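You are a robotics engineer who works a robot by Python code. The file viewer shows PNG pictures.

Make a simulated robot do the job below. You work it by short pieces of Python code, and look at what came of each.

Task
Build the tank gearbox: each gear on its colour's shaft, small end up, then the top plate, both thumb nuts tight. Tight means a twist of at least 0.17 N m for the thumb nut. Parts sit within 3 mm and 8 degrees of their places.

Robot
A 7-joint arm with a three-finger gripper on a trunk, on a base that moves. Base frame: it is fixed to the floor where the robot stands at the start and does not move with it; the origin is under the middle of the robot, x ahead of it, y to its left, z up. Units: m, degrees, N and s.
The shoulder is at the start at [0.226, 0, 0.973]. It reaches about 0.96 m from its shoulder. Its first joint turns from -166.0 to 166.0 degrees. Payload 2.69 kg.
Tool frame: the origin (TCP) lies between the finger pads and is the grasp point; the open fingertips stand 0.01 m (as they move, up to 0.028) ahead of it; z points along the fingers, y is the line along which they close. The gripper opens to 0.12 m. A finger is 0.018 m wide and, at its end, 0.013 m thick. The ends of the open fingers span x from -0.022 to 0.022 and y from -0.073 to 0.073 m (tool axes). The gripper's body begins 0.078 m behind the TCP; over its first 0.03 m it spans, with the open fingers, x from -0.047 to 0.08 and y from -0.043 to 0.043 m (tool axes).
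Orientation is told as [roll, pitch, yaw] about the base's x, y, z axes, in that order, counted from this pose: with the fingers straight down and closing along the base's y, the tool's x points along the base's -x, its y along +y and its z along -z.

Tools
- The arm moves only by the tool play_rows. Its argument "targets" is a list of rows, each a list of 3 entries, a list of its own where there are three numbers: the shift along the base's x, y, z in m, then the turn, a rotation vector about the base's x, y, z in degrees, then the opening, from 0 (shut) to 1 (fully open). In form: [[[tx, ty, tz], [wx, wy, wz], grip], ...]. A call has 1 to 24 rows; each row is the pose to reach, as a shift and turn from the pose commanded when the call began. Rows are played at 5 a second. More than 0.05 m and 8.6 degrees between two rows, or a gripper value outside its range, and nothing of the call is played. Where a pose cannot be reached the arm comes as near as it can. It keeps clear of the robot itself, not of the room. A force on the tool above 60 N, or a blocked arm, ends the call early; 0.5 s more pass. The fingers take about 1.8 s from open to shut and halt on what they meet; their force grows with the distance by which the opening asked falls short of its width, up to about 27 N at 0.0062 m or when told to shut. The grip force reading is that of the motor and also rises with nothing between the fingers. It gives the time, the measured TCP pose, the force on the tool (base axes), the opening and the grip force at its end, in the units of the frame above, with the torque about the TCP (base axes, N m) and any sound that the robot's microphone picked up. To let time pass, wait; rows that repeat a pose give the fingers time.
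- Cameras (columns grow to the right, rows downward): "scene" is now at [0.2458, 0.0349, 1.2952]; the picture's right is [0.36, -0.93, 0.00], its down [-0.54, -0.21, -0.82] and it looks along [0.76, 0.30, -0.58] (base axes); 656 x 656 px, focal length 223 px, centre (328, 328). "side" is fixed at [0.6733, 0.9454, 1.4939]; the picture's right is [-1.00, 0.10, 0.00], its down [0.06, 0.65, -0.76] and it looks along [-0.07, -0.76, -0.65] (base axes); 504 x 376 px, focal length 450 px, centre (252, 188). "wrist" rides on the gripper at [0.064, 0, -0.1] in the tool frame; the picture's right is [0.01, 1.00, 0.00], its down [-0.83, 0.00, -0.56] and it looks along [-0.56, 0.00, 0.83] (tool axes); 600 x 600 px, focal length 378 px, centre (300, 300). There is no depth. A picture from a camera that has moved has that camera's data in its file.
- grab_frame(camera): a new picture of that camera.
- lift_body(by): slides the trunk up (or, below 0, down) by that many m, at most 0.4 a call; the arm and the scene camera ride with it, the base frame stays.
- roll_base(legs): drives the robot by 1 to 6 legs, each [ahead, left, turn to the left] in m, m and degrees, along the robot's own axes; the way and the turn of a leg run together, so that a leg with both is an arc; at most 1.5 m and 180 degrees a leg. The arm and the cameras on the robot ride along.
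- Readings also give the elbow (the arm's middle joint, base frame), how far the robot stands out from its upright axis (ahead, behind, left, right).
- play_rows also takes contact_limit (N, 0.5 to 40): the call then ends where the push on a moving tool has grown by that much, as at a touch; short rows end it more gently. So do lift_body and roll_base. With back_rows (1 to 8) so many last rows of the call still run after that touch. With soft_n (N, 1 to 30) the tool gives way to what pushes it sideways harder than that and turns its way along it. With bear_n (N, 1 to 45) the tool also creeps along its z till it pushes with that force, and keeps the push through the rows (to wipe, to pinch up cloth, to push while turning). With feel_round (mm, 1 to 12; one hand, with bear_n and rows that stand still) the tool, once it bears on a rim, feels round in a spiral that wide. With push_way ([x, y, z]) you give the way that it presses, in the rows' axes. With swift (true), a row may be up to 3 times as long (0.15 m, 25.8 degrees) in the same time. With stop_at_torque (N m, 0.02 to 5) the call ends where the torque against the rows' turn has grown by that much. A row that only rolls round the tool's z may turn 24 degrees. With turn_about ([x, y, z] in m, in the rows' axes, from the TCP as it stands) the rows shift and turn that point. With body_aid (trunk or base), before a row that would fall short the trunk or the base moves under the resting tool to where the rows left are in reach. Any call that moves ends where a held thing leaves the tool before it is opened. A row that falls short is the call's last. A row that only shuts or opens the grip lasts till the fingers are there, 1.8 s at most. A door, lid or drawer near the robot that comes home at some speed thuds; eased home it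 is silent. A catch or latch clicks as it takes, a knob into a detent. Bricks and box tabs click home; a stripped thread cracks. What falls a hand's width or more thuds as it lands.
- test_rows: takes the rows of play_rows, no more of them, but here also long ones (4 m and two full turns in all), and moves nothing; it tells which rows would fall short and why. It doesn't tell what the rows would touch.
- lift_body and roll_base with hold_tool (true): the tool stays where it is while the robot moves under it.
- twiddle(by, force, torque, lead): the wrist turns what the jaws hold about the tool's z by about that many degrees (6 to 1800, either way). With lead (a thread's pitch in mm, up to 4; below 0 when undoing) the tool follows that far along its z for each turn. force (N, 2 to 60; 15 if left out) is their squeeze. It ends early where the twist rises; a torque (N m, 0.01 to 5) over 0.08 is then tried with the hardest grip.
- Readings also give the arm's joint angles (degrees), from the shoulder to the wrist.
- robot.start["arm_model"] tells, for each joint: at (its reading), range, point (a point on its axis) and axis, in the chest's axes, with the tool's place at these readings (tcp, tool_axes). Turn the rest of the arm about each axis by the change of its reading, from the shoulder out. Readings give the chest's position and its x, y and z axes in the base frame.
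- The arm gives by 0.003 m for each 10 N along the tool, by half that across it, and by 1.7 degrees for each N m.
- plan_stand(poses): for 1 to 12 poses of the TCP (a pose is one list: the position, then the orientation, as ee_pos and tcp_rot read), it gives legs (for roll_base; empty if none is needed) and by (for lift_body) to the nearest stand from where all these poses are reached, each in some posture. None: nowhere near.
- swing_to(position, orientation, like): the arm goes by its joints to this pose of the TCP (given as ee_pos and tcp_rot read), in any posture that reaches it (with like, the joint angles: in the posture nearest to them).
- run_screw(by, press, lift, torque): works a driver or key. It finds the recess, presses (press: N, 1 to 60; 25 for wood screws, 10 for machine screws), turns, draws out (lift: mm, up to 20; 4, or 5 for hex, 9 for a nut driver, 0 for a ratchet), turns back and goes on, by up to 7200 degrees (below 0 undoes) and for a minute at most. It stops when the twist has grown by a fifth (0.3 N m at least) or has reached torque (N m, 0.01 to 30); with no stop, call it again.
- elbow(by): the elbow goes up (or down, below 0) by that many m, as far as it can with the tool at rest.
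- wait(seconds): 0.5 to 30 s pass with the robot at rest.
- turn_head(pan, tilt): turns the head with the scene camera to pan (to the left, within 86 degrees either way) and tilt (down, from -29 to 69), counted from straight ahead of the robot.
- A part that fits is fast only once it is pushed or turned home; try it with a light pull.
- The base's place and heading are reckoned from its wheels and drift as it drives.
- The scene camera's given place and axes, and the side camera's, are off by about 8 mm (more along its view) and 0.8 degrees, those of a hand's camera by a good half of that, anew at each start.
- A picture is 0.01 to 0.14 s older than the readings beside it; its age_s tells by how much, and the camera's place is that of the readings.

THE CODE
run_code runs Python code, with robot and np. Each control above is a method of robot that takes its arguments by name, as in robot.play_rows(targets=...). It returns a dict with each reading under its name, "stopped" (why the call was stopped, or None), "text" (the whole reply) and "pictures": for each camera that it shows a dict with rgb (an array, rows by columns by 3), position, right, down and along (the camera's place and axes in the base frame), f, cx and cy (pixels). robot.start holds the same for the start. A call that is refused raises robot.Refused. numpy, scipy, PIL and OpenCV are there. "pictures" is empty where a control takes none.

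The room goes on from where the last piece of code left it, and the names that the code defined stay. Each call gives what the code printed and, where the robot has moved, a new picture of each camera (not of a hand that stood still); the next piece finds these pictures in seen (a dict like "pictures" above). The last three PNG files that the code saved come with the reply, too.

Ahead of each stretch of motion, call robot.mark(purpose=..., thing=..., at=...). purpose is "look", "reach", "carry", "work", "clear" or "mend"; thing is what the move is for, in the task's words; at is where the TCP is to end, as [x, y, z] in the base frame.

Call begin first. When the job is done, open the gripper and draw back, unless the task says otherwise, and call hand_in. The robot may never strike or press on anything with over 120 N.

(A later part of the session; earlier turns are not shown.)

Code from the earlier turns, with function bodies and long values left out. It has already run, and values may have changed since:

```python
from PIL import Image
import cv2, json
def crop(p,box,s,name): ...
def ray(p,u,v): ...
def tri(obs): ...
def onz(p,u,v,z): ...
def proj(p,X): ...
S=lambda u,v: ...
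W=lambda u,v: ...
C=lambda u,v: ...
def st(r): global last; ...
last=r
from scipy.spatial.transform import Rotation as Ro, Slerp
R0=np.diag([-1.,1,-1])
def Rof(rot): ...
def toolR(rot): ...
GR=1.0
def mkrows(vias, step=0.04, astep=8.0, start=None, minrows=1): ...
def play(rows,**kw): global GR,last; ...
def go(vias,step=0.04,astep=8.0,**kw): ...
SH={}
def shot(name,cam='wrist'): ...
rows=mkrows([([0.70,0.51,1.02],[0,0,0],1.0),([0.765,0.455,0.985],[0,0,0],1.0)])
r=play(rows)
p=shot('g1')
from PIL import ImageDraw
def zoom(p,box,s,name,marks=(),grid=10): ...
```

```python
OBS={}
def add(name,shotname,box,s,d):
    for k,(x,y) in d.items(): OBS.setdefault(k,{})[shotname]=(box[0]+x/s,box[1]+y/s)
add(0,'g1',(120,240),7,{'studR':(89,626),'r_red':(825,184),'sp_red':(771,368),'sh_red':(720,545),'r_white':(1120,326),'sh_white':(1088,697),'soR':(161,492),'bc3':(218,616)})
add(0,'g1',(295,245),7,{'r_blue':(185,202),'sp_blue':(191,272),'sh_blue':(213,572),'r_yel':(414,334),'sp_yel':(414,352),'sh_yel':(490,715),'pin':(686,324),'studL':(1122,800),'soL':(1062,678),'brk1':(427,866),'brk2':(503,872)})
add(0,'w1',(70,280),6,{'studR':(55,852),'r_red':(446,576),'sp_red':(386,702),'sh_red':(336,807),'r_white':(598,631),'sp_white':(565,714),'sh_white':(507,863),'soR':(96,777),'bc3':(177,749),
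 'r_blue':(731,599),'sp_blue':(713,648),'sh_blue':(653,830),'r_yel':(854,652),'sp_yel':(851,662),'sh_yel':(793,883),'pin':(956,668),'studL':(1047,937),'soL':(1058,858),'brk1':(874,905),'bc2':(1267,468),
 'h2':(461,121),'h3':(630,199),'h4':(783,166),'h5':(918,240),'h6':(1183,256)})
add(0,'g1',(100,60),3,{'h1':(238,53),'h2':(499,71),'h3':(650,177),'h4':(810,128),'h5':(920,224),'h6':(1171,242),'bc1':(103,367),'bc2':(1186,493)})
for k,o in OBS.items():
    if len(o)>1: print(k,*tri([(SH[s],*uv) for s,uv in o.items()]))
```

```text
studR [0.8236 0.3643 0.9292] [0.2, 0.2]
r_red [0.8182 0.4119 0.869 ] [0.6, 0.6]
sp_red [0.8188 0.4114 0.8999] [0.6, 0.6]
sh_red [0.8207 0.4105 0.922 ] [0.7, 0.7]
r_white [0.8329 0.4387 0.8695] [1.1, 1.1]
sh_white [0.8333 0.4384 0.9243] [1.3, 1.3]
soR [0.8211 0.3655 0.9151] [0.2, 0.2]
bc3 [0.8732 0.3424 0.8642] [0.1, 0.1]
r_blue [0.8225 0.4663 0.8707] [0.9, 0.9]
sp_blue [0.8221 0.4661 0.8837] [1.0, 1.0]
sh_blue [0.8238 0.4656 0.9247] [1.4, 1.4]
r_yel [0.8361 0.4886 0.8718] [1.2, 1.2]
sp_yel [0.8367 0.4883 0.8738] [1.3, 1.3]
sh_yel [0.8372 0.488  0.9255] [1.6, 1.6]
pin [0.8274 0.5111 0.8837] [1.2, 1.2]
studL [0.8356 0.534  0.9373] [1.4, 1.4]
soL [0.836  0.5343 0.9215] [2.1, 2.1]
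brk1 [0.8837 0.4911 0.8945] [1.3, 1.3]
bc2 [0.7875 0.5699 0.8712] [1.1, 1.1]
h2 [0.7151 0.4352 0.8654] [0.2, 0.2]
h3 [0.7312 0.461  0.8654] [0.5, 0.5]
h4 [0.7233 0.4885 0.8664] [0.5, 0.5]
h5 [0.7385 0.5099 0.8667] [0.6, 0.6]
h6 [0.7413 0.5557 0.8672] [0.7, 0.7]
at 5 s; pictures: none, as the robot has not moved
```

```python
from scipy.optimize import least_squares
def nominal_mount(p):
    Rt=toolR(p['rot']); 
    return Rt.T@(p['position']-p['ee']), Rt.T@np.array([p['right'],p['down'],p['along']]).T
for s in ('w1','g1'): print(*nominal_mount(SH[s]))
def cam(p,m):
    # m: 3 shift (tool axes), 3 rotvec (camera axes)
    Rt=toolR(p['rot']); Rc=np.array([p['right'],p['down'],p['along']]).T
    U,_,Vt=np.linalg.svd(Rc);Rc=U@Vt
    Rc=Rc@Ro.from_rotvec(m[3:6]).as_matrix()
    q=dict(p);q['position']=p['position']+Rt@m[:3];q['right'],q['down'],q['along']=Rc.T
    return q
# points: (xy group, z group)
def grp(k):
    if k.startswith('r_'): return k[2:],'base'
    if k.startswith('sh_'): return k[3:],'tip'
    if k.startswith('sp_'): return k[3:],k
    if k.startswith('stud'): return 's'+k[4],'stud'
    if k.startswith('so'): return 's'+k[2],'so'
    if k.startswith('bc'): return k,'base'
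    if k[0]=='h' and k[1].isdigit(): return k,'plate'
    if k.startswith('m_'): return k,'mat'
    return k,k
WT={}
def bundle(verbose=True,pose_sd=(0.0003,0.001)):
    keys=[k for k,o in OBS.items() if len(o)>1 or sum(grp(j)[1]==grp(k)[1] for j in OBS)>2]
    xs=sorted({grp(k)[0] for k in keys});zs=sorted({grp(k)[1] for k in keys})
    shots=sorted({s for k in keys for s in OBS[k]})
    x0=np.zeros(6+2*len(xs)+len(zs)+6*len(shots))
    for k in keys:
        o=OBS[k]
        X=tri([(SH[s],*uv) for s,uv in o.items()])[0] if len(o)>1 else onz(SH[list(o)[0]],*list(o.values())[0],0.868)
        a,b=grp(k);x0[6+2*xs.index(a):8+2*xs.index(a)]=X[:2];x0[6+2*len(xs)+zs.index(b)]=X[2]
    n0=6+2*len(xs)+len(zs)
    def pt(x,k):
        a,b=grp(k);i=xs.index(a);return np.array([x[6+2*i],x[7+2*i],x[6+2*len(xs)+zs.index(b)]])
    def res(x,det=False):
        cs={s:cam(SH[s],x[:6]+x[n0+6*i:n0+6*i+6]) for i,s in enumerate(shots)}
        r=[];D={}
        for k in keys:
            X=pt(x,k)
            for s,uv in OBS[k].items():
                e=(proj(cs[s],X)-uv);D[(k,s)]=e;r+=list(e/WT.get(k,0.5))
        r+=list(x[:3]/0.004)+list(x[3:6]/0.008)
        for i in range(len(shots)): r+=list(x[n0+6*i:n0+6*i+3]/pose_sd[0])+list(x[n0+6*i+3:n0+6*i+6]/pose_sd[1])
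        return (D,cs) if det else np.array(r)
    s=least_squares(res,x0,loss='soft_l1',f_scale=2,x_scale=0.001)
    cov=np.linalg.inv(s.jac.T@s.jac);sd=np.sqrt(np.diag(cov))
    D,cs=res(s.x,True)
    PT={k:pt(s.x,k) for k in keys}
    if verbose:
        print('mount',s.x[:3]*1000,np.degrees(s.x[3:6]),'sd',sd[:3]*1000,np.degrees(sd[3:6]),'rms',np.sqrt(np.mean([e@e for e in D.values()])))
        for k in keys: print(k,PT[k],pt(sd,k).round(4)*1000)
        print('big',{k:e.round(1).tolist() for k,e in D.items() if np.linalg.norm(e)>1.3})
    return s.x[:6],PT,cs
M,PT,CS=bundle()
g=CS['g1'];zb=PT['r_red'][2]
for n,(x,y),z in [('brk near bottom',(500,555),zb),('brk near bottomL',(435,560),zb),('brk near top',(402,700),PT['brk1'][2]),('brk far top',(427,866),PT['brk1'][2])]:
    print(n,onz(g,295+x/7,245+y/7,z)-PT['r_yel'])
```

```text
[ 0.065  -0.0005 -0.1003] [[ 0.0043 -0.8315 -0.5554]
 [ 1.      0.0039  0.002 ]
 [ 0.0004 -0.5554  0.8316]]
[ 0.0636 -0.002  -0.101 ] [[ 0.0031 -0.8307 -0.5567]
 [ 1.      0.0027  0.0016]
 [ 0.0002 -0.5568  0.8307]]
mount [-0.0333 -0.0787  0.0225] [-0.5546 -0.2089 -0.2485] sd [3.9998 3.9999 4.    ] [0.1815 0.1199 0.1859] rms 0.38724851532380555
studR [0.817  0.3694 0.9406] [4.1 4.1 4.1]
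r_red [0.8174 0.4122 0.8765] [4.1 4.1 4.2]
sp_red [0.8174 0.4122 0.9071] [4.1 4.1 4.1]
sh_red [0.8174 0.4122 0.9306] [4.1 4.1 4.1]
r_white [0.832  0.4386 0.8765] [4.1 4.1 4.2]
sh_white [0.832  0.4386 0.9306] [4.1 4.1 4.1]
soR [0.817  0.3694 0.9256] [4.1 4.1 4.1]
bc3 [0.8676 0.3467 0.8765] [4.2 4.1 4.2]
r_blue [0.8227 0.4653 0.8765] [4.1 4.1 4.2]
sp_blue [0.8227 0.4653 0.8888] [4.1 4.1 4.2]
sh_blue [0.8227 0.4653 0.9306] [4.1 4.1 4.1]
r_yel [0.8368 0.4874 0.8765] [4.1 4.1 4.2]
sp_yel [0.8368 0.4874 0.8795] [4.1 4.1 4.2]
sh_yel [0.8368 0.4874 0.9306] [4.1 4.1 4.1]
pin [0.8279 0.5097 0.8885] [4.2 4.1 4.2]
studL [0.8364 0.5331 0.9406] [4.1 4.1 4.1]
soL [0.8364 0.5331 0.9256] [4.1 4.1 4.1]
brk1 [0.8834 0.4902 0.8998] [4.3 4.1 4.3]
bc2 [0.7881 0.5671 0.8765] [4.1 4.1 4.2]
h2 [0.717  0.4345 0.8704] [4.1 4.1 4.1]
h3 [0.7329 0.46   0.8704] [4.1 4.1 4.1]
h4 [0.7252 0.487  0.8704] [4.1 4.1 4.1]
h5 [0.7404 0.5082 0.8704] [4.1 4.1 4.1]
h6 [0.7431 0.5536 0.8704] [4.1 4.1 4.1]
h1 [0.7146 0.3916 0.8704] [4.1 4.1 4.1]
bc1 [0.7646 0.3595 0.8765] [4.1 4.1 4.2]
big {}
brk near bottom [0.0264 0.0112 0.    ]
brk near bottomL [0.027  0.0047 0.    ]
brk near top [ 0.0253 -0.0014  0.0233]
brk far top [0.0465 0.0028 0.0233]
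at 5 s; pictures: none, as the robot has not moved
```

```python
robot.mark(purpose="reach",thing="yellow gear",at=[0.773,0.167,0.905])
rows=mkrows([([0.778,0.245,0.985],[0,0,-80],0.75)])
print(robot.test_rows(targets=rows)['text'])
r=play(rows)
p=shot('p1');print(nominal_mount(p))
zoom(p,(100,100,500,450),3,'a.png',grid=20)
```

```text
every row is in reach
{'t': 7.5, 'stopped': None, 'ee_pos': [0.7792, 0.2444, 0.9836], 'tcp_rot': [-0.2, 0.1, -80.1], 'contact_force': [-1.1, -0.8, 0.6], 'moment': [-0.01, -0.02, 0.01], 'finger_gap': 0.0905, 'grip_force': 0.0, 'joint angles': [70.5, 110.8, -57.7, 123.4, -53.9, 102.9, -36.4]}
["joints allow a turn about the tool's z of: [20.0, -140.0]"]
(array([ 0.0643, -0.0014, -0.0988]), array([[ 0.006 , -0.8314, -0.5556],
       [ 0.9999,  0.0048,  0.0034],
       [-0.0002, -0.5556,  0.8314]]))
at 7 s; pictures: scene, wrist, side, a.png
```

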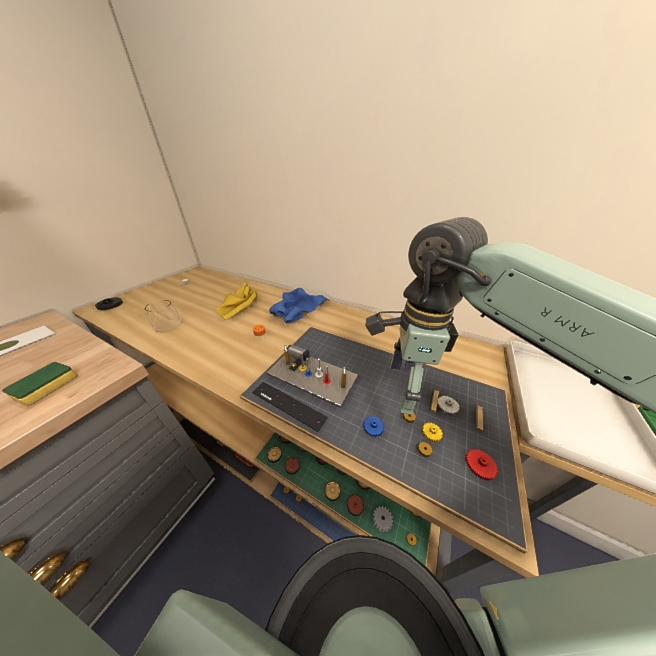

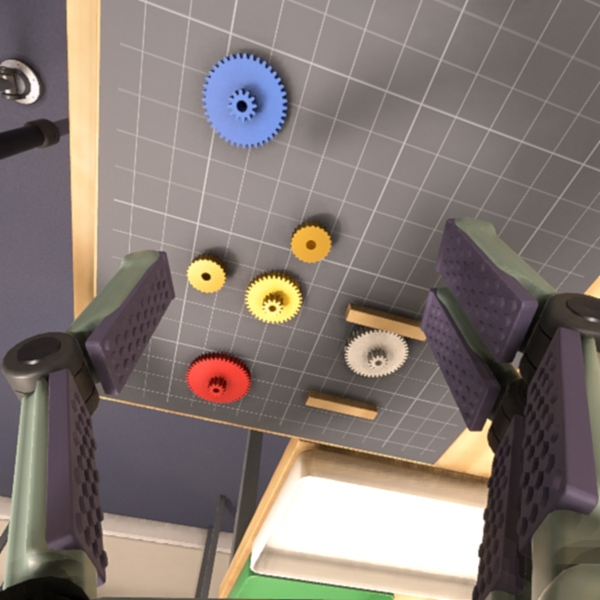

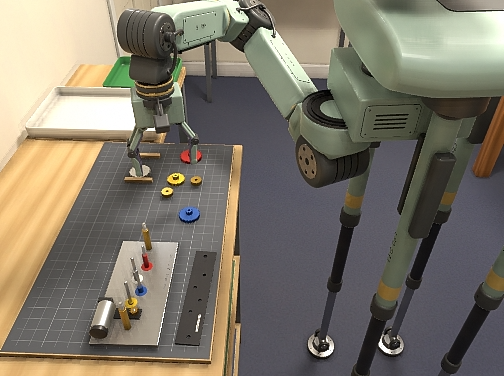

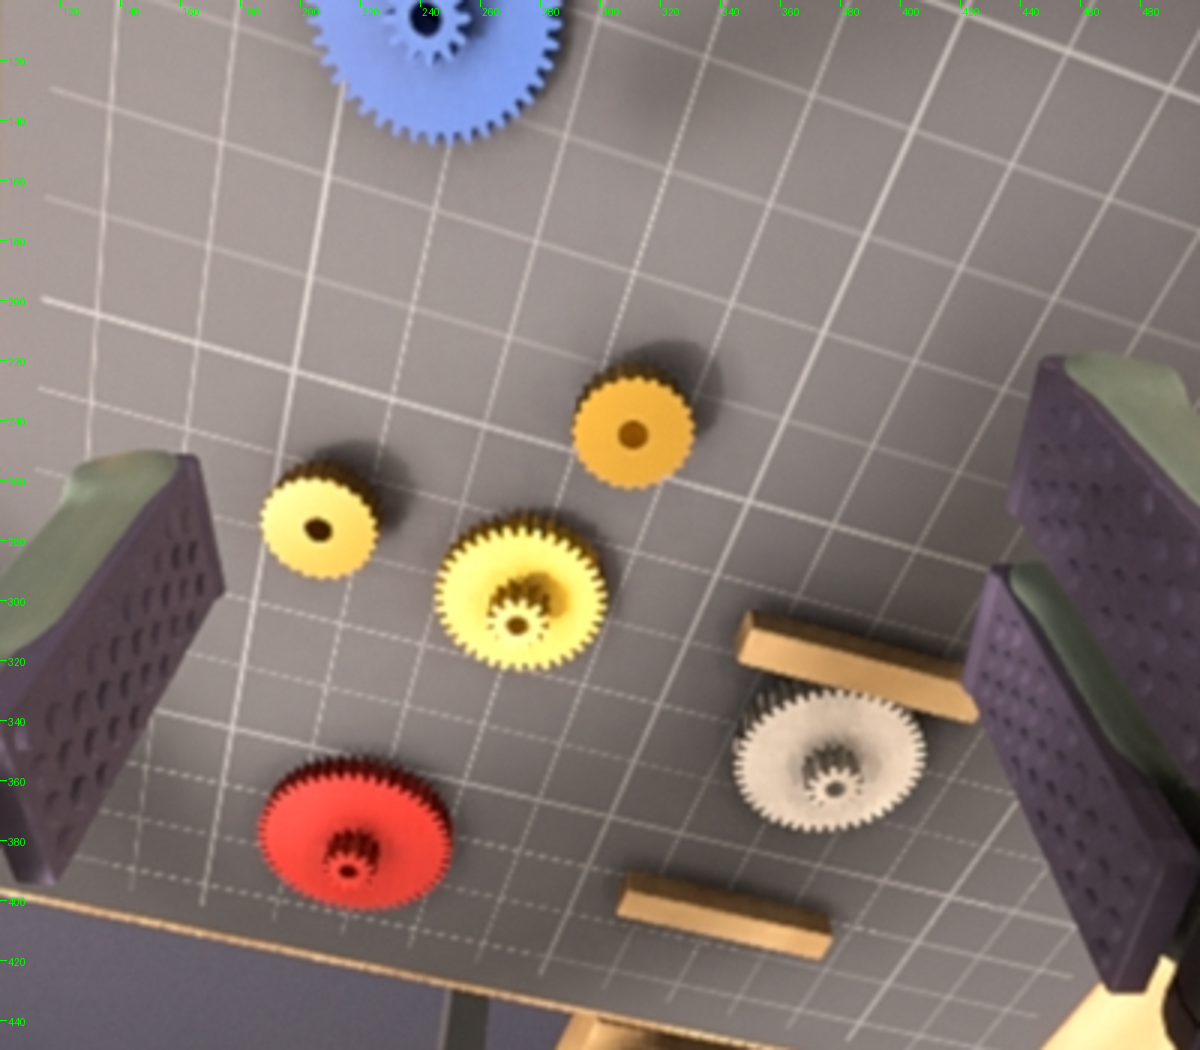

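```python
def projN(p,X):
    d=np.asarray(X)-p['position'];z=d@p['along']
    return np.stack([p['cx']+p['f']*(d@p['right'])/z,p['cy']+p['f']*(d@p['down'])/z],-1)
def ortho(p,z,x0,x1,y0,y1,res=0.0005):
    # picture: up = +x, left = +y
    xs=np.arange(x1,x0,-res)-res/2;ys=np.arange(y1,y0,-res)-res/2
    X=np.stack([*np.meshgrid(xs,ys,indexing='ij'),np.full((len(xs),len(ys)),z)],-1)
    uv=projN(p,X).astype(np.float32)-0.5
    return cv2.remap(p['rgb'],uv[...,0],uv[...,1],cv2.INTER_CUBIC)
ims=[ortho(cam(SH[s],M),0.867,0.66,0.98,0.0,0.62) for s in('g1','p1','w1')]
Image.fromarray(np.vstack(ims[:2])).save('a.png');Image.fromarray(ims[2]).save('b.png')
```

```text
at 7 s; pictures: a.png, b.png
```

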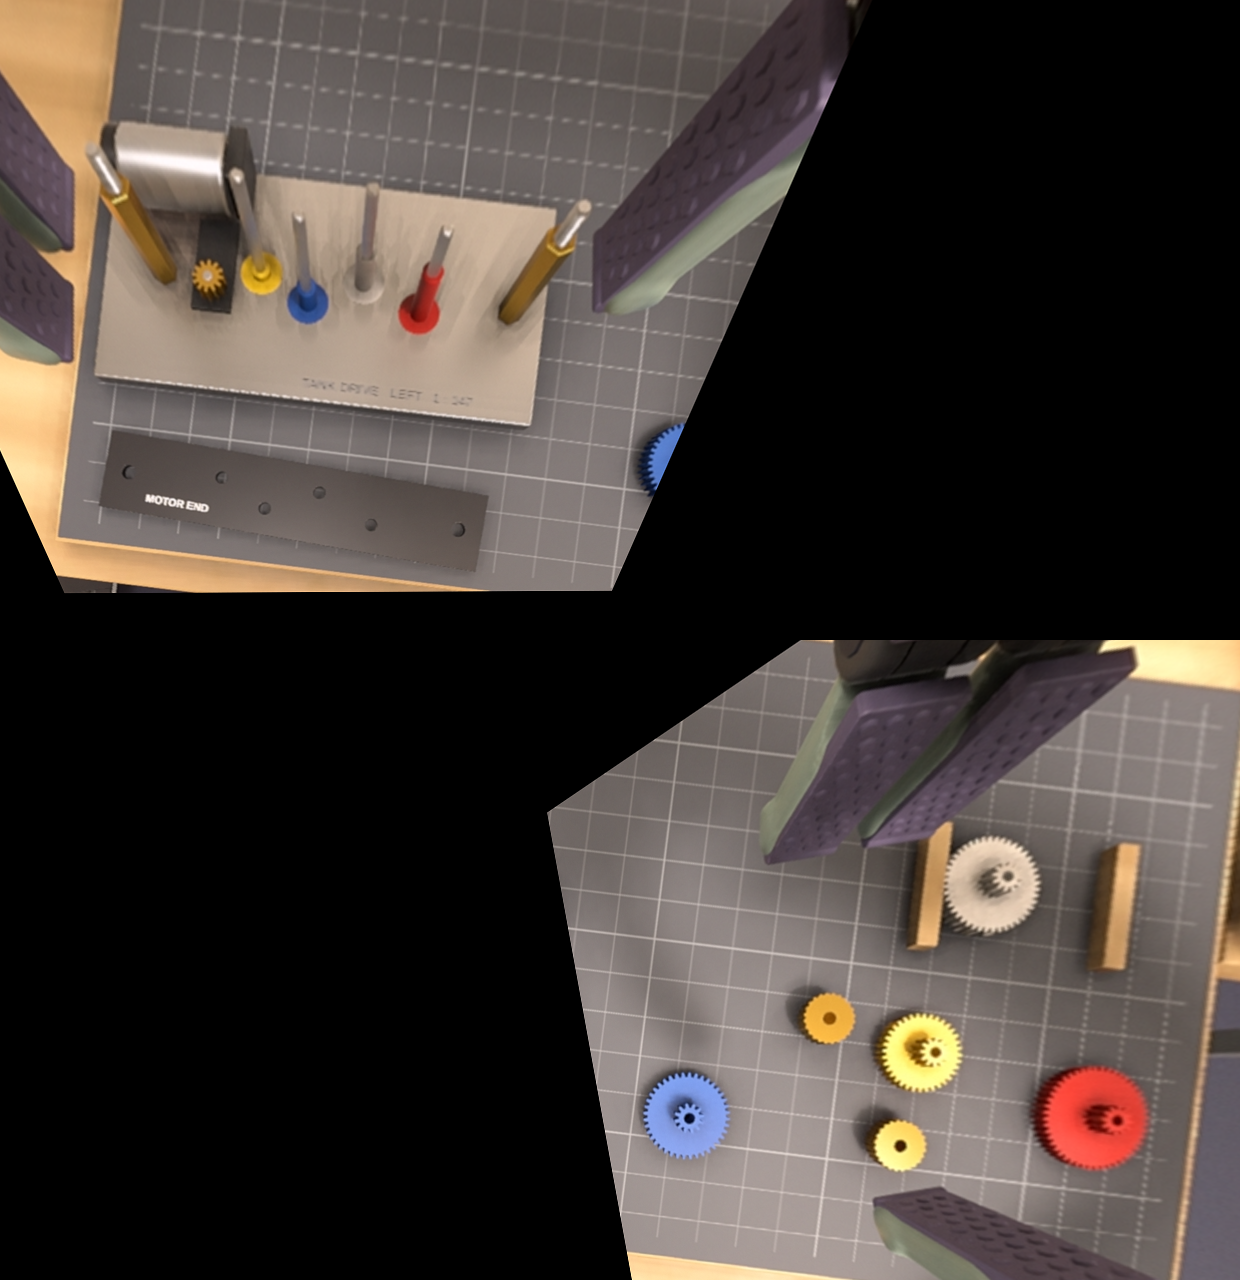

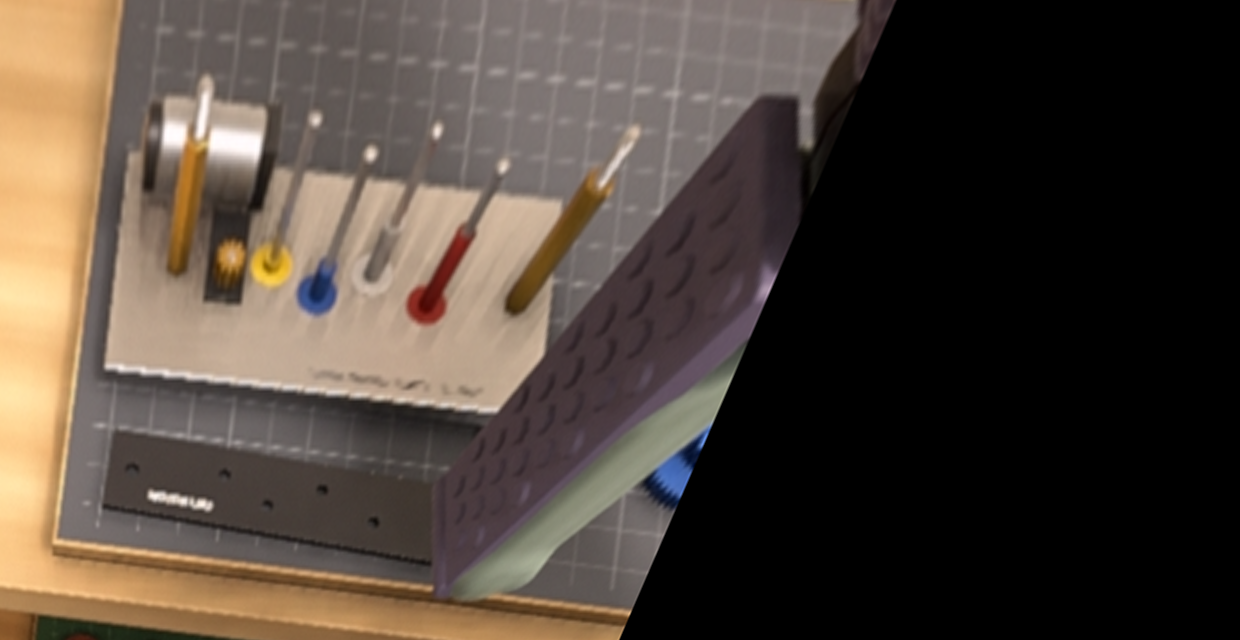

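```python
from scipy.ndimage import map_coordinates, gaussian_filter, binary_erosion
GRID=np.array([0.734,0.3075,0.867,np.radians(-7.46),0.02])  # x,y,z,yaw,spacing
def g2w(G,ab):
    c,s=np.cos(G[3]),np.sin(G[3]);ab=np.asarray(ab,float)*G[4]
    return np.stack([G[0]+c*ab[...,0]-s*ab[...,1],G[1]+s*ab[...,0]+c*ab[...,1],np.full(ab.shape[:-1],G[2])],-1)
def grid_meas(p,G,search=0.004):
    rgb=p['rgb'].astype(float);gray=gaussian_filter(rgb.mean(2),0.5)
    sat=(rgb.max(2)-rgb.min(2))/(rgb.max(2)+1)
    out=[]
    offs=np.linspace(-search-0.003,search+0.003,57)
    for ax in(0,1):
        for i in (range(-2,12) if ax==0 else range(-14,14)):
            for j in (np.arange(-14,13)+0.5 if ax==0 else np.arange(-2,11)+0.5):
                ab=np.array([i,j] if ax==0 else [j,i],float)
                n=np.eye(2)[ax];t=np.eye(2)[1-ax]
                P=ab+n*offs[:,None,None]/G[4]+t*np.linspace(-0.33,0.33,15)[None,:,None]
                X=g2w(G,P)
                if ((X-p['position'])@p['along']).min()<0.05: continue
                uv=projN(p,X)
                if uv.min()<4 or uv.max()>596: continue
                co=[uv[...,1]-.5,uv[...,0]-.5]
                if map_coordinates(sat,co,order=1).max()>0.2: continue
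                pr=map_coordinates(gray,co,order=1).mean(1)
                k=np.argmax(np.where(abs(offs)<=search,pr,0))
                far=abs(offs-offs[k])>0.0022
                if far[:k].sum()<2 or far[k:].sum()<2: continue
                cf=np.polyfit(offs[far],pr[far],1);q=pr-np.polyval(cf,offs)
                if q[k]<5 or q[far].std()>0.12*q[k]: continue
                w=np.clip(q-0.3*q[k],0,None)*~far;o=(w*offs).sum()/w.sum()
                out.append((ax,i,*projN(p,g2w(G,ab+n*o/G[4]))))
    return np.array(out)
def grid_res(p,G,ms):
    d=p['along']+np.outer((ms[:,2]-p['cx'])/p['f'],p['right'])+np.outer((ms[:,3]-p['cy'])/p['f'],p['down'])
    t=(G[2]-p['position'][2])/d[:,2];X=p['position']+d*t[:,None]
    c,s=np.cos(G[3]),np.sin(G[3]);dx,dy=X[:,0]-G[0],X[:,1]-G[1]
    a=np.where(ms[:,0]==0,c*dx+s*dy,-s*dx+c*dy)
    return (a-ms[:,1]*G[4])*p['f']/t   # about px
def fit_pose(p,G,m0,prior=(0.003,0.01),verbose=True):
    m=m0.copy()
    for srch in(0.006,0.003,0.002):
        ms=grid_meas(cam(p,m),G,srch)
        f=lambda x:np.r_[grid_res(cam(p,x),G,ms)/0.2,(x[:3]-m0[:3])/prior[0],(x[3:]-m0[3:])/prior[1]]
        m=least_squares(f,m,loss='cauchy',f_scale=2,x_scale=0.001).x
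    r=grid_res(cam(p,m),G,ms);ok=abs(r)<0.8
    if verbose:print(len(ms),ok.sum(),'rms',r[ok].std().round(3),m[:3]*1000,np.degrees(m[3:]))
    return m,ms[ok]
GM={}
for s in('w1','g1','p1'):
    m,GM[s]=fit_pose(SH[s],GRID,M)
```

```text
64 64 rms 0.204 [-1.8297  1.8693 -2.5457] [-0.2635 -0.3691  0.123 ]
179 175 rms 0.249 [-0.0684  0.9298 -1.4719] [-0.3379 -0.4411  0.0146]
241 240 rms 0.301 [ 0.2417  1.6353 -3.601 ] [-0.0594 -0.3571  0.0494]
at 7 s; pictures: none, as the robot has not moved
```

```python
def bundle2(verbose=True,pose_sd=(0.0005,0.001),show=True):
    global GRID,M,PT,CS
    keys=[k for k,o in OBS.items() if len(o)>1 or sum(grp(j)[1]==grp(k)[1] for j in OBS)>2]
    xs=sorted({grp(k)[0] for k in keys});zs=sorted({grp(k)[1] for k in keys})
    shots=sorted({s for k in keys for s in OBS[k]}|set(GM))
    n1=11;n0=n1+2*len(xs)+len(zs)
    x0=np.zeros(n0+6*len(shots));x0[:6]=M;x0[6:11]=GRID
    for k in keys:
        o=OBS[k]
        X=tri([(cam(SH[s],M),*uv) for s,uv in o.items()])[0] if len(o)>1 else onz(cam(SH[list(o)[0]],M),*list(o.values())[0],0.872)
        if k in PT: X=PT[k]
        a,b=grp(k);i=xs.index(a);x0[n1+2*i:n1+2*i+2]=X[:2];x0[n1+2*len(xs)+zs.index(b)]=X[2]
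    def pt(x,k):
        a,b=grp(k);i=xs.index(a);return np.array([x[n1+2*i],x[n1+1+2*i],x[n1+2*len(xs)+zs.index(b)]])
    def res(x,det=False):
        cs={s:cam(SH[s],x[:6]+x[n0+6*i:n0+6*i+6]) for i,s in enumerate(shots)}
        r=[];D={}
        for k in keys:
            X=pt(x,k)
            for s,uv in OBS[k].items():
                e=(proj(cs[s],X)-uv);D[(k,s)]=e;r+=list(e/WT.get(k,0.5))
        for s in GM:
            e=grid_res(cs[s],x[6:11],GM[s]);r+=list(e/0.4)
            if det and verbose: print(s,'grid rms',e.std().round(3),end='; ')
        r+=list(x[:3]/0.004)+list(x[3:6]/0.008)+[(x[10]-0.02)/0.0001]
        for i in range(len(shots)): r+=list(x[n0+6*i:n0+6*i+3]/pose_sd[0])+list(x[n0+6*i+3:n0+6*i+6]/pose_sd[1])
        return (D,cs) if det else np.array(r)
    s=least_squares(res,x0,loss='soft_l1',f_scale=2,x_scale=0.001)
    sd=np.sqrt(np.diag(np.linalg.inv(s.jac.T@s.jac)))
    D,CS=res(s.x,True);PT={k:pt(s.x,k) for k in keys};M=s.x[:6];GRID=s.x[6:11]
    if verbose:
        print('\nmount',M[:3]*1000,np.degrees(M[3:]),'sd',sd[:3]*1000,np.degrees(sd[3:6]),'rms',np.sqrt(np.mean([e@e for e in D.values()])))
        print('grid',GRID[:3],np.degrees(GRID[3]),GRID[4]*1000)
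        for i,n in enumerate(shots): print(n,(s.x[n0+6*i:n0+6*i+3]*1000).round(2),np.degrees(s.x[n0+6*i+3:n0+6*i+6]).round(2))
        if show:
            for k in keys: print(k,PT[k],round((PT[k][2]-GRID[2])*1000,1))
        print('big',{k:e.round(1).tolist() for k,e in D.items() if np.linalg.norm(e)>1.3})
bundle2()
zoom(SH['p1'],(180,215,340,335),8,'a.png')
```

```text
w1 grid rms 0.213; g1 grid rms 0.247; p1 grid rms 0.301; 
mount [1.3105 1.5114 0.0365] [-0.2278 -0.1518 -0.3137] sd [0.785  0.7299 3.9996] [0.0599 0.1055 0.1625] rms 0.40401403948211284
grid [0.7336 0.3082 0.8639] -7.012421080992077 20.03263401876819
g1 [0.16 0.03 1.21] [-0.09 -0.04 -0.03]
p1 [-0.01  0.03 -0.8 ] [ 0.15  0.03 -0.01]
w1 [-0.14 -0.03 -0.15] [-0.02  0.01  0.04]
studR [0.8156 0.3707 0.9383] 74.4
r_red [0.8159 0.4137 0.8736] 9.7
sp_red [0.8159 0.4137 0.9045] 40.7
sh_red [0.8159 0.4137 0.9282] 64.4
r_white [0.8305 0.4403 0.8736] 9.7
sh_white [0.8305 0.4403 0.9282] 64.4
soR [0.8156 0.3707 0.9231] 59.2
bc3 [0.8663 0.3479 0.8736] 9.7
r_blue [0.8211 0.4671 0.8736] 9.7
sp_blue [0.8211 0.4671 0.886 ] 22.1
sh_blue [0.8211 0.4671 0.9282] 64.4
r_yel [0.8352 0.4892 0.8736] 9.7
sp_yel [0.8352 0.4892 0.8767] 12.8
sh_yel [0.8352 0.4892 0.9282] 64.4
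pin [0.826  0.5117 0.886 ] 22.1
studL [0.8348 0.5351 0.9383] 74.4
soL [0.8348 0.5351 0.9231] 59.2
brk1 [0.8818 0.4921 0.8971] 33.2
bc2 [0.7862 0.5694 0.8736] 9.7
h2 [0.7148 0.4359 0.8682] 4.4
h3 [0.7307 0.4616 0.8682] 4.4
h4 [0.7229 0.4887 0.8682] 4.4
h5 [0.7381 0.51   0.8682] 4.4
h6 [0.7408 0.5555 0.8682] 4.4
h1 [0.7124 0.3928 0.8682] 4.4
bc1 [0.7629 0.3605 0.8736] 9.7
big {}
at 7 s; pictures: a.png
```

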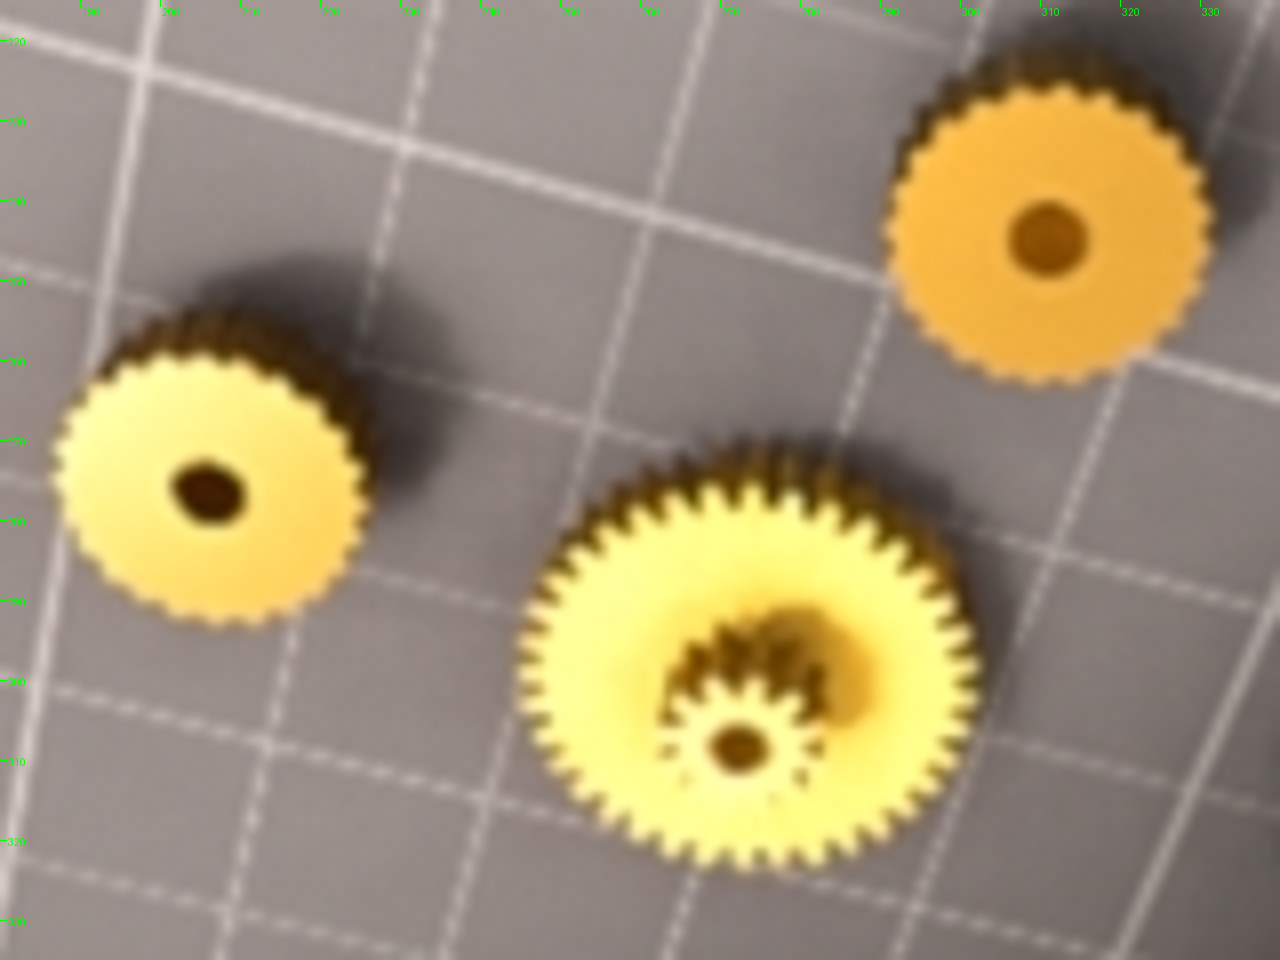

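```python
c=CS['p1'];zm=GRID[2]
Y=onz(c,272.4,308.5,zm+0.016);print(Y)
add(0,'p1',(180,215),8,{'gy':(739,748),'nA':(209,492),'nB':(1048,239)})
print(onz(c,*OBS['nA']['p1'],zm+0.012),onz(c,*OBS['nB']['p1'],zm+0.012))
r=go([([Y[0],Y[1]+0.012,0.955],[0,0,-92],0.4),([Y[0],Y[1],0.928],[0,0,-97],0.22)],step=0.02)
p=shot('y1');print(nominal_mount(p))
zoom(p,(150,120,450,420),4,'a.png',grid=20)
```

```text
[0.7748 0.1651 0.8799]
[0.73   0.179  0.8759] [0.7911 0.2129 0.8759]
{'t': 9.1, 'stopped': None, 'ee_pos': [0.7767, 0.166, 0.9277], 'tcp_rot': [0.0, -0.3, -97.0], 'contact_force': [0.8, -0.7, 1.0], 'moment': [0.03, 0.0, 0.0], 'finger_gap': 0.0262, 'grip_force': 0.0, 'joint angles': [82.6, 104.8, -63.2, 128.0, -61.6, 100.9, -31.0]}
["joints allow a turn about the tool's z of: [30.0, -140.0]"]
(array([ 0.0657, -0.0013, -0.1007]), array([[ 0.0053, -0.8324, -0.5541],
       [ 1.    ,  0.0037,  0.004 ],
       [-0.0012, -0.5541,  0.8324]]))
at 9 s; pictures: scene, wrist, side, a.png
```

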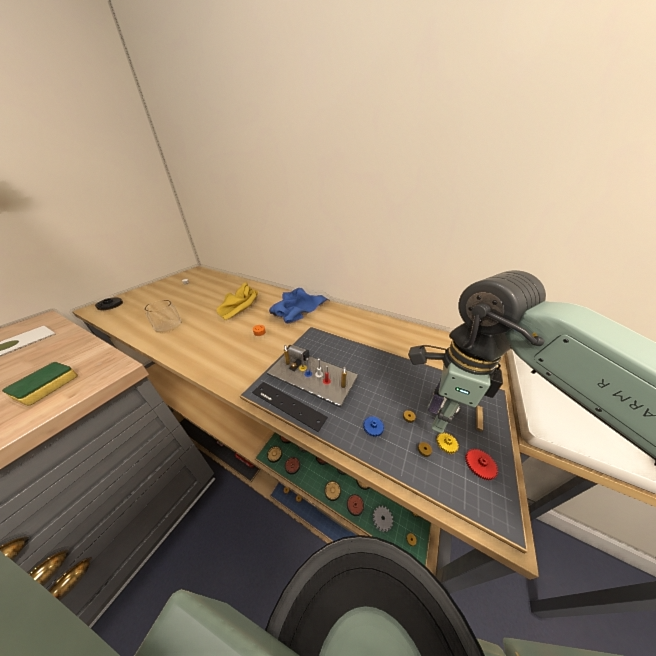

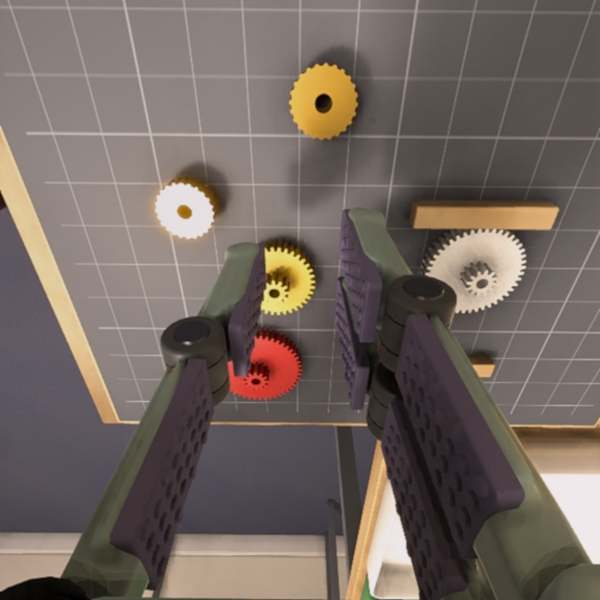

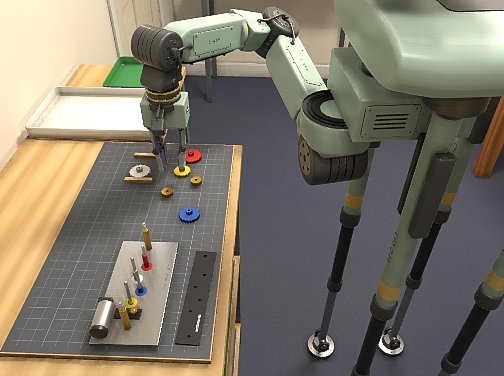

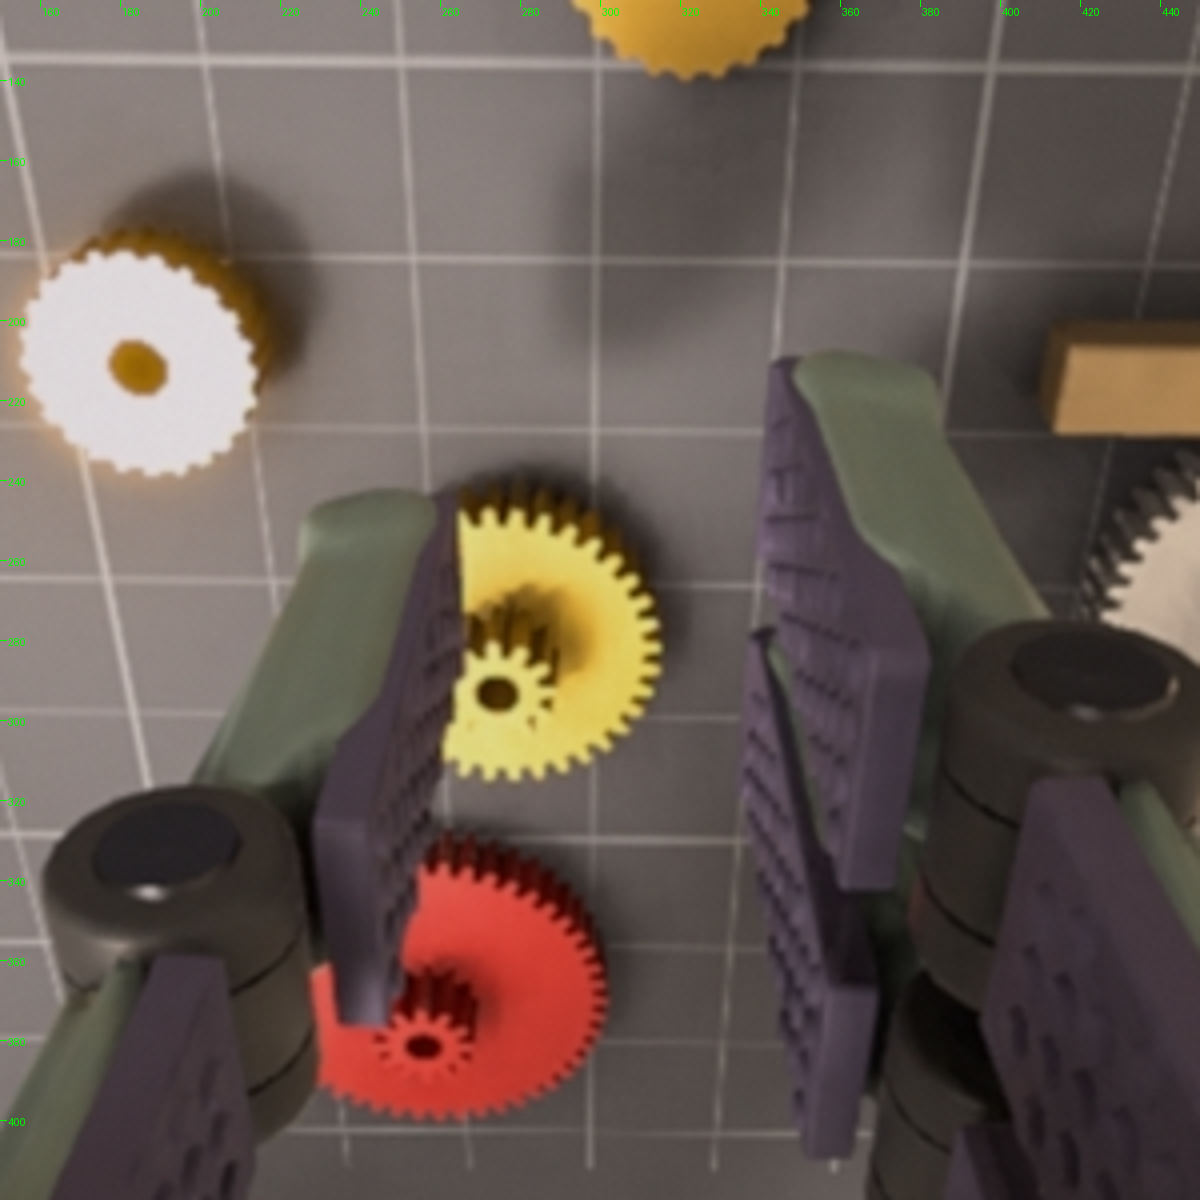

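```python
m,GM['y1']=fit_pose(SH['y1'],GRID,M)
add(0,'y1',(150,120),4,{'nA':(138,367),'gr':(424,1046)})
OBS['gy2']={'y1':(150+497/4,120+693/4)}
add(0,'p1',(100,100),3,{'gr':(348,871),'gw':(835,789),'gb':(425,18)})
OBS['nB']['y1']=(323.5,103.3);OBS['gw']['y1']=(482.5,283)
bundle2(show=False)
for k in('nA','nB','gr','gw'):print(k,PT[k],(PT[k][2]-GRID[2])*1000)
c=CS['y1'];Y=onz(c,*OBS['gy2']['y1'],GRID[2]+0.016);print('yellow',Y)
# finger corners in the tool frame, on the planes y=+-gap/2
def tool_ray(p,u,v):
    c=cam(p,M);o,d=ray(c,u,v);Rt=toolR(p['rot'])
    return np.array([0.0645,-0.001,-0.1003])+M[:3],Rt.T@d
def onplane(p,u,v,ax,val):
    o,d=tool_ray(p,u,v);return o+d*(val-o[ax])/d[ax]
for n,(x,y),xx in [('single near tip',(457,492),0.009),('double near tip',(773,360),0.022),('double far-finger near tip',(752,632),-0.004),('single pad top near',(362,822),0.009),('double pad top near',(872,652),0.022)]:
    print(n,onplane(SH['y1'],150+x/4,120+y/4,0,xx))
zoom(seen['side'],(110,90,230,230),8,'a.png');zoom(seen['scene'],(390,370,510,490),8,'b.png')
print(proj(seen['side'],np.array(last['ee_pos'])-[0,0,0.028]))
```

```text
110 93 rms 0.282 [ 0.6219  2.1559 -0.2365] [-0.2328 -0.2604 -0.3454]
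w1 grid rms 0.215; g1 grid rms 0.247; p1 grid rms 0.3; y1 grid rms 0.278; 
mount [1.3561 1.9583 0.188 ] [-0.2283 -0.162  -0.3546] sd [0.7484 0.6539 3.9984] [0.0464 0.104  0.1574] rms 0.37998746539728284
grid [0.7337 0.3086 0.8636] -6.976415400961402 20.035970854822757
g1 [0.1  0.02 1.3 ] [-0.09 -0.01 -0.02]
p1 [ 0.34 -0.17 -0.73] [ 0.15  0.05 -0.  ]
w1 [-0.15 -0.04 -0.05] [-0.01  0.02  0.04]
y1 [-0.26  0.22 -0.15] [-0.01 -0.06 -0.02]
big {}
nA [0.7306 0.1805 0.8775] 13.851115441149254
nB [0.7912 0.2143 0.8777] 14.10063492496283
gr [0.7432 0.0814 0.8801] 16.46204864573786
gw [0.8557 0.1357 0.8839] 20.298627697209582
yellow [0.762  0.1377 0.8796]
single near tip [ 0.009  -0.0115  0.0198]
double near tip [0.022  0.0148 0.0176]
double far-finger near tip [-0.004   0.0148  0.0185]
single pad top near [ 0.009  -0.0134 -0.0269]
double pad top near [ 0.022   0.0162 -0.0277]
[169.5177 165.8901]
at 9 s; pictures: a.png, b.png
```

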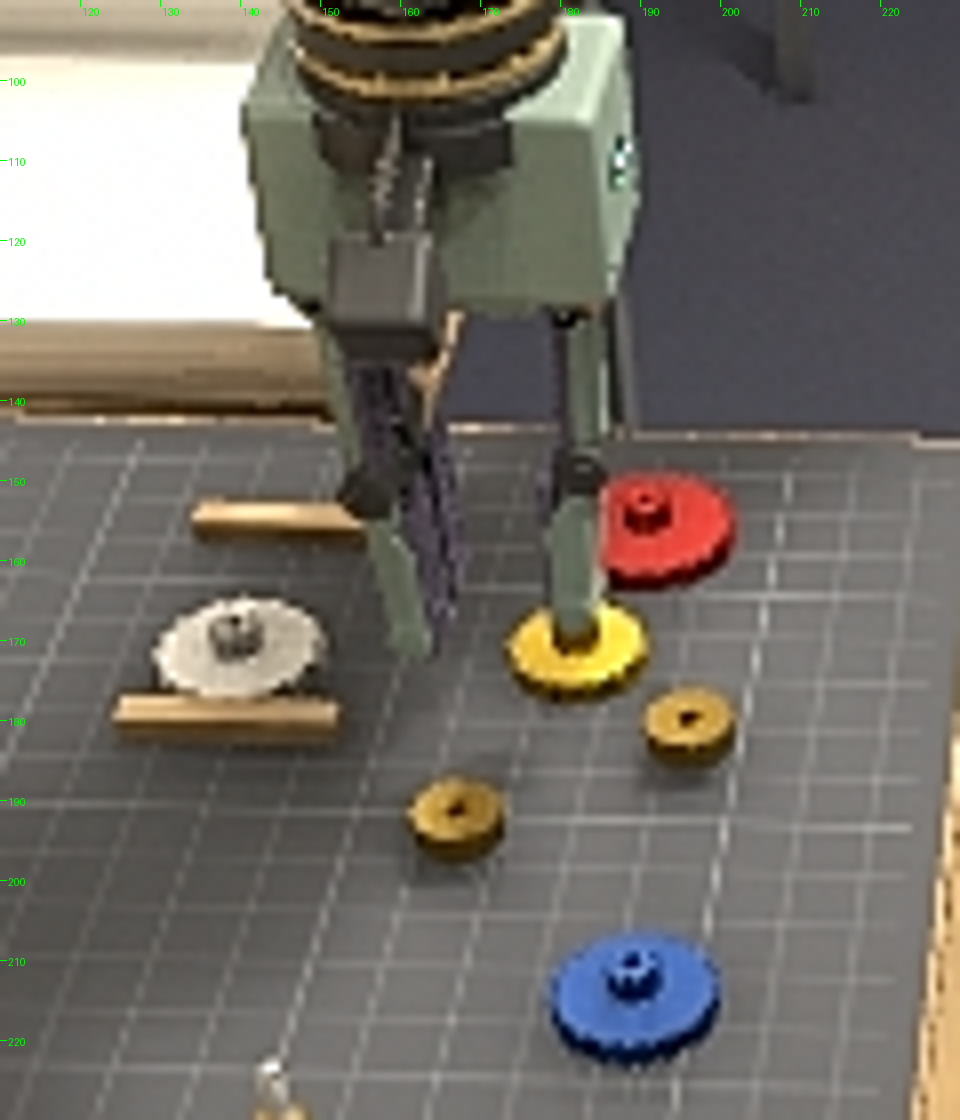

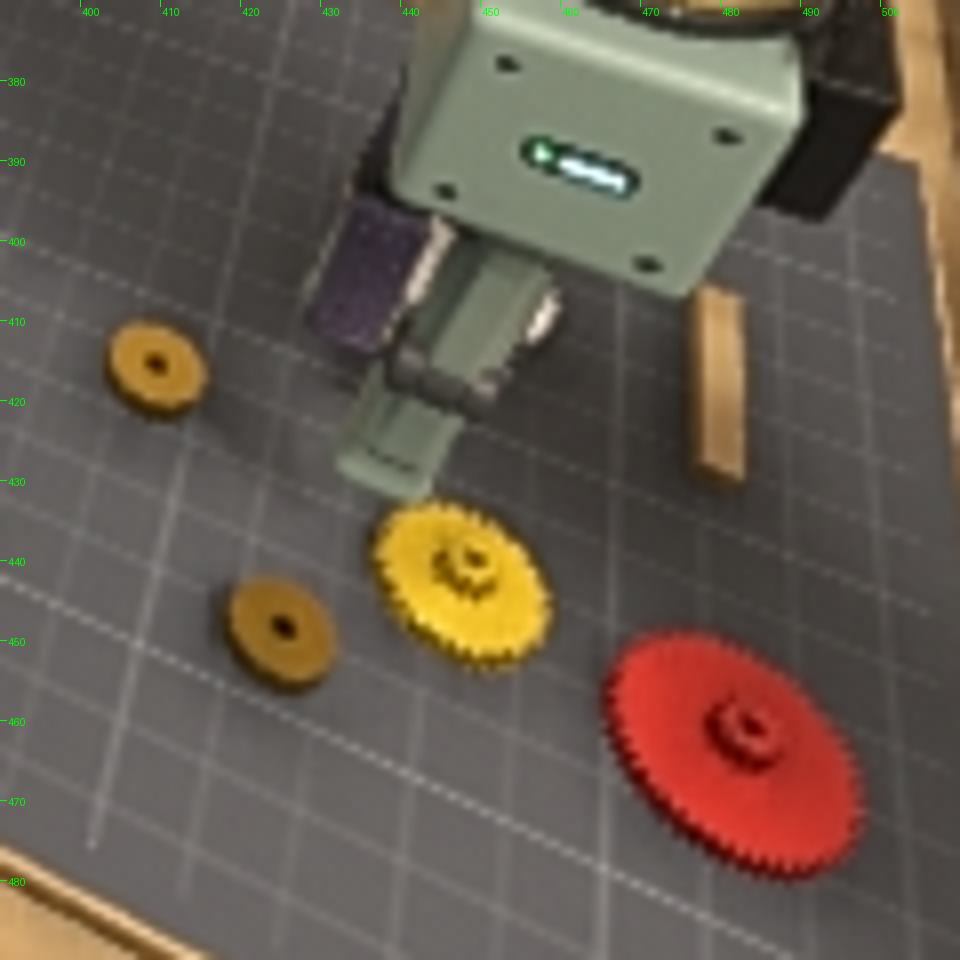

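```python
CT0=np.array([0.0645,-0.001,-0.1003])
GC=np.array([0.0,0.0016,0.0])-(CT0+M[:3])   # grip centre from the camera, tool axes
RC0=np.mean([nominal_mount(SH[s])[1] for s in SH],0);U_,_,V_=np.linalg.svd(RC0);RC0=U_@V_
RCM=RC0@Ro.from_rotvec(M[3:]).as_matrix()    # camera axes in the tool frame
def tool_of(c):
    Rt=np.array([c['right'],c['down'],c['along']]).T@RCM.T
    return c['position']+Rt@GC,Rt
def rot_of(Rt): return Ro.from_matrix(Rt@R0.T).as_euler('xyz',degrees=True)
for s in CS:
    a,Rt=tool_of(CS[s]);print(s,(a-SH[s]['ee'])*1000,rot_of(Rt),SH[s]['rot'])
OFF=tool_of(CS['y1'])[0]-SH['y1']['ee']
robot.mark(purpose="reach",thing="yellow gear",at=[0.761,0.138,0.889])
T=np.array([Y[0],Y[1],0.904])-OFF
r=go([(T+[0.003,0.006,0.008],[0,0,-97],0.22),(T,[0,0,-97],0.22)],step=0.015)
p=shot('y2');print(nominal_mount(p)[0])
m,GM['y2']=fit_pose(p,GRID,M);c=cam(p,m);a,Rt=tool_of(c);print(a,rot_of(Rt))
zoom(p,(200,150,400,350),6,'a.png',marks=[proj(c,Y),proj(c,[a[0],a[1],Y[2]])])
```

```text
g1 [ 1.1641  0.4117 -0.4094] [ 0.1536  0.0173 -0.0756] [0.2 0.2 0. ]
p1 [ 1.0745  0.6026 -0.958 ] [ -0.1654   0.245  -80.0016] [ -0.2   0.1 -80.1]
w1 [-0.3555  1.9702  0.0653] [ 0.0041 -0.0091  0.3544] [0.  0.  0.4]
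y1 [1.6856 0.8976 0.493 ] [  0.0016  -0.2164 -96.9786] [  0.   -0.3 -97. ]
{'t': 10.6, 'stopped': None, 'ee_pos': [0.7594, 0.1378, 0.9042], 'tcp_rot': [-0.1, 0.1, -97.0], 'contact_force': [0.3, 0.5, -0.1], 'moment': [0.0, -0.02, -0.02], 'finger_gap': 0.0262, 'grip_force': 0.1, 'joint angles': [90.3, 104.7, -65.7, 131.0, -62.6, 97.6, -36.9]}
["joints allow a turn about the tool's z of: [40.0, -140.0]"]
[ 0.0646 -0.0007 -0.1012]
69 58 rms 0.283 [0.3865 2.0309 1.5247] [-0.0531 -0.2251 -0.4232]
[0.761  0.137  0.9036] [ -0.2239   0.2439 -96.9878]
at 11 s; pictures: scene, wrist, side, a.png
```

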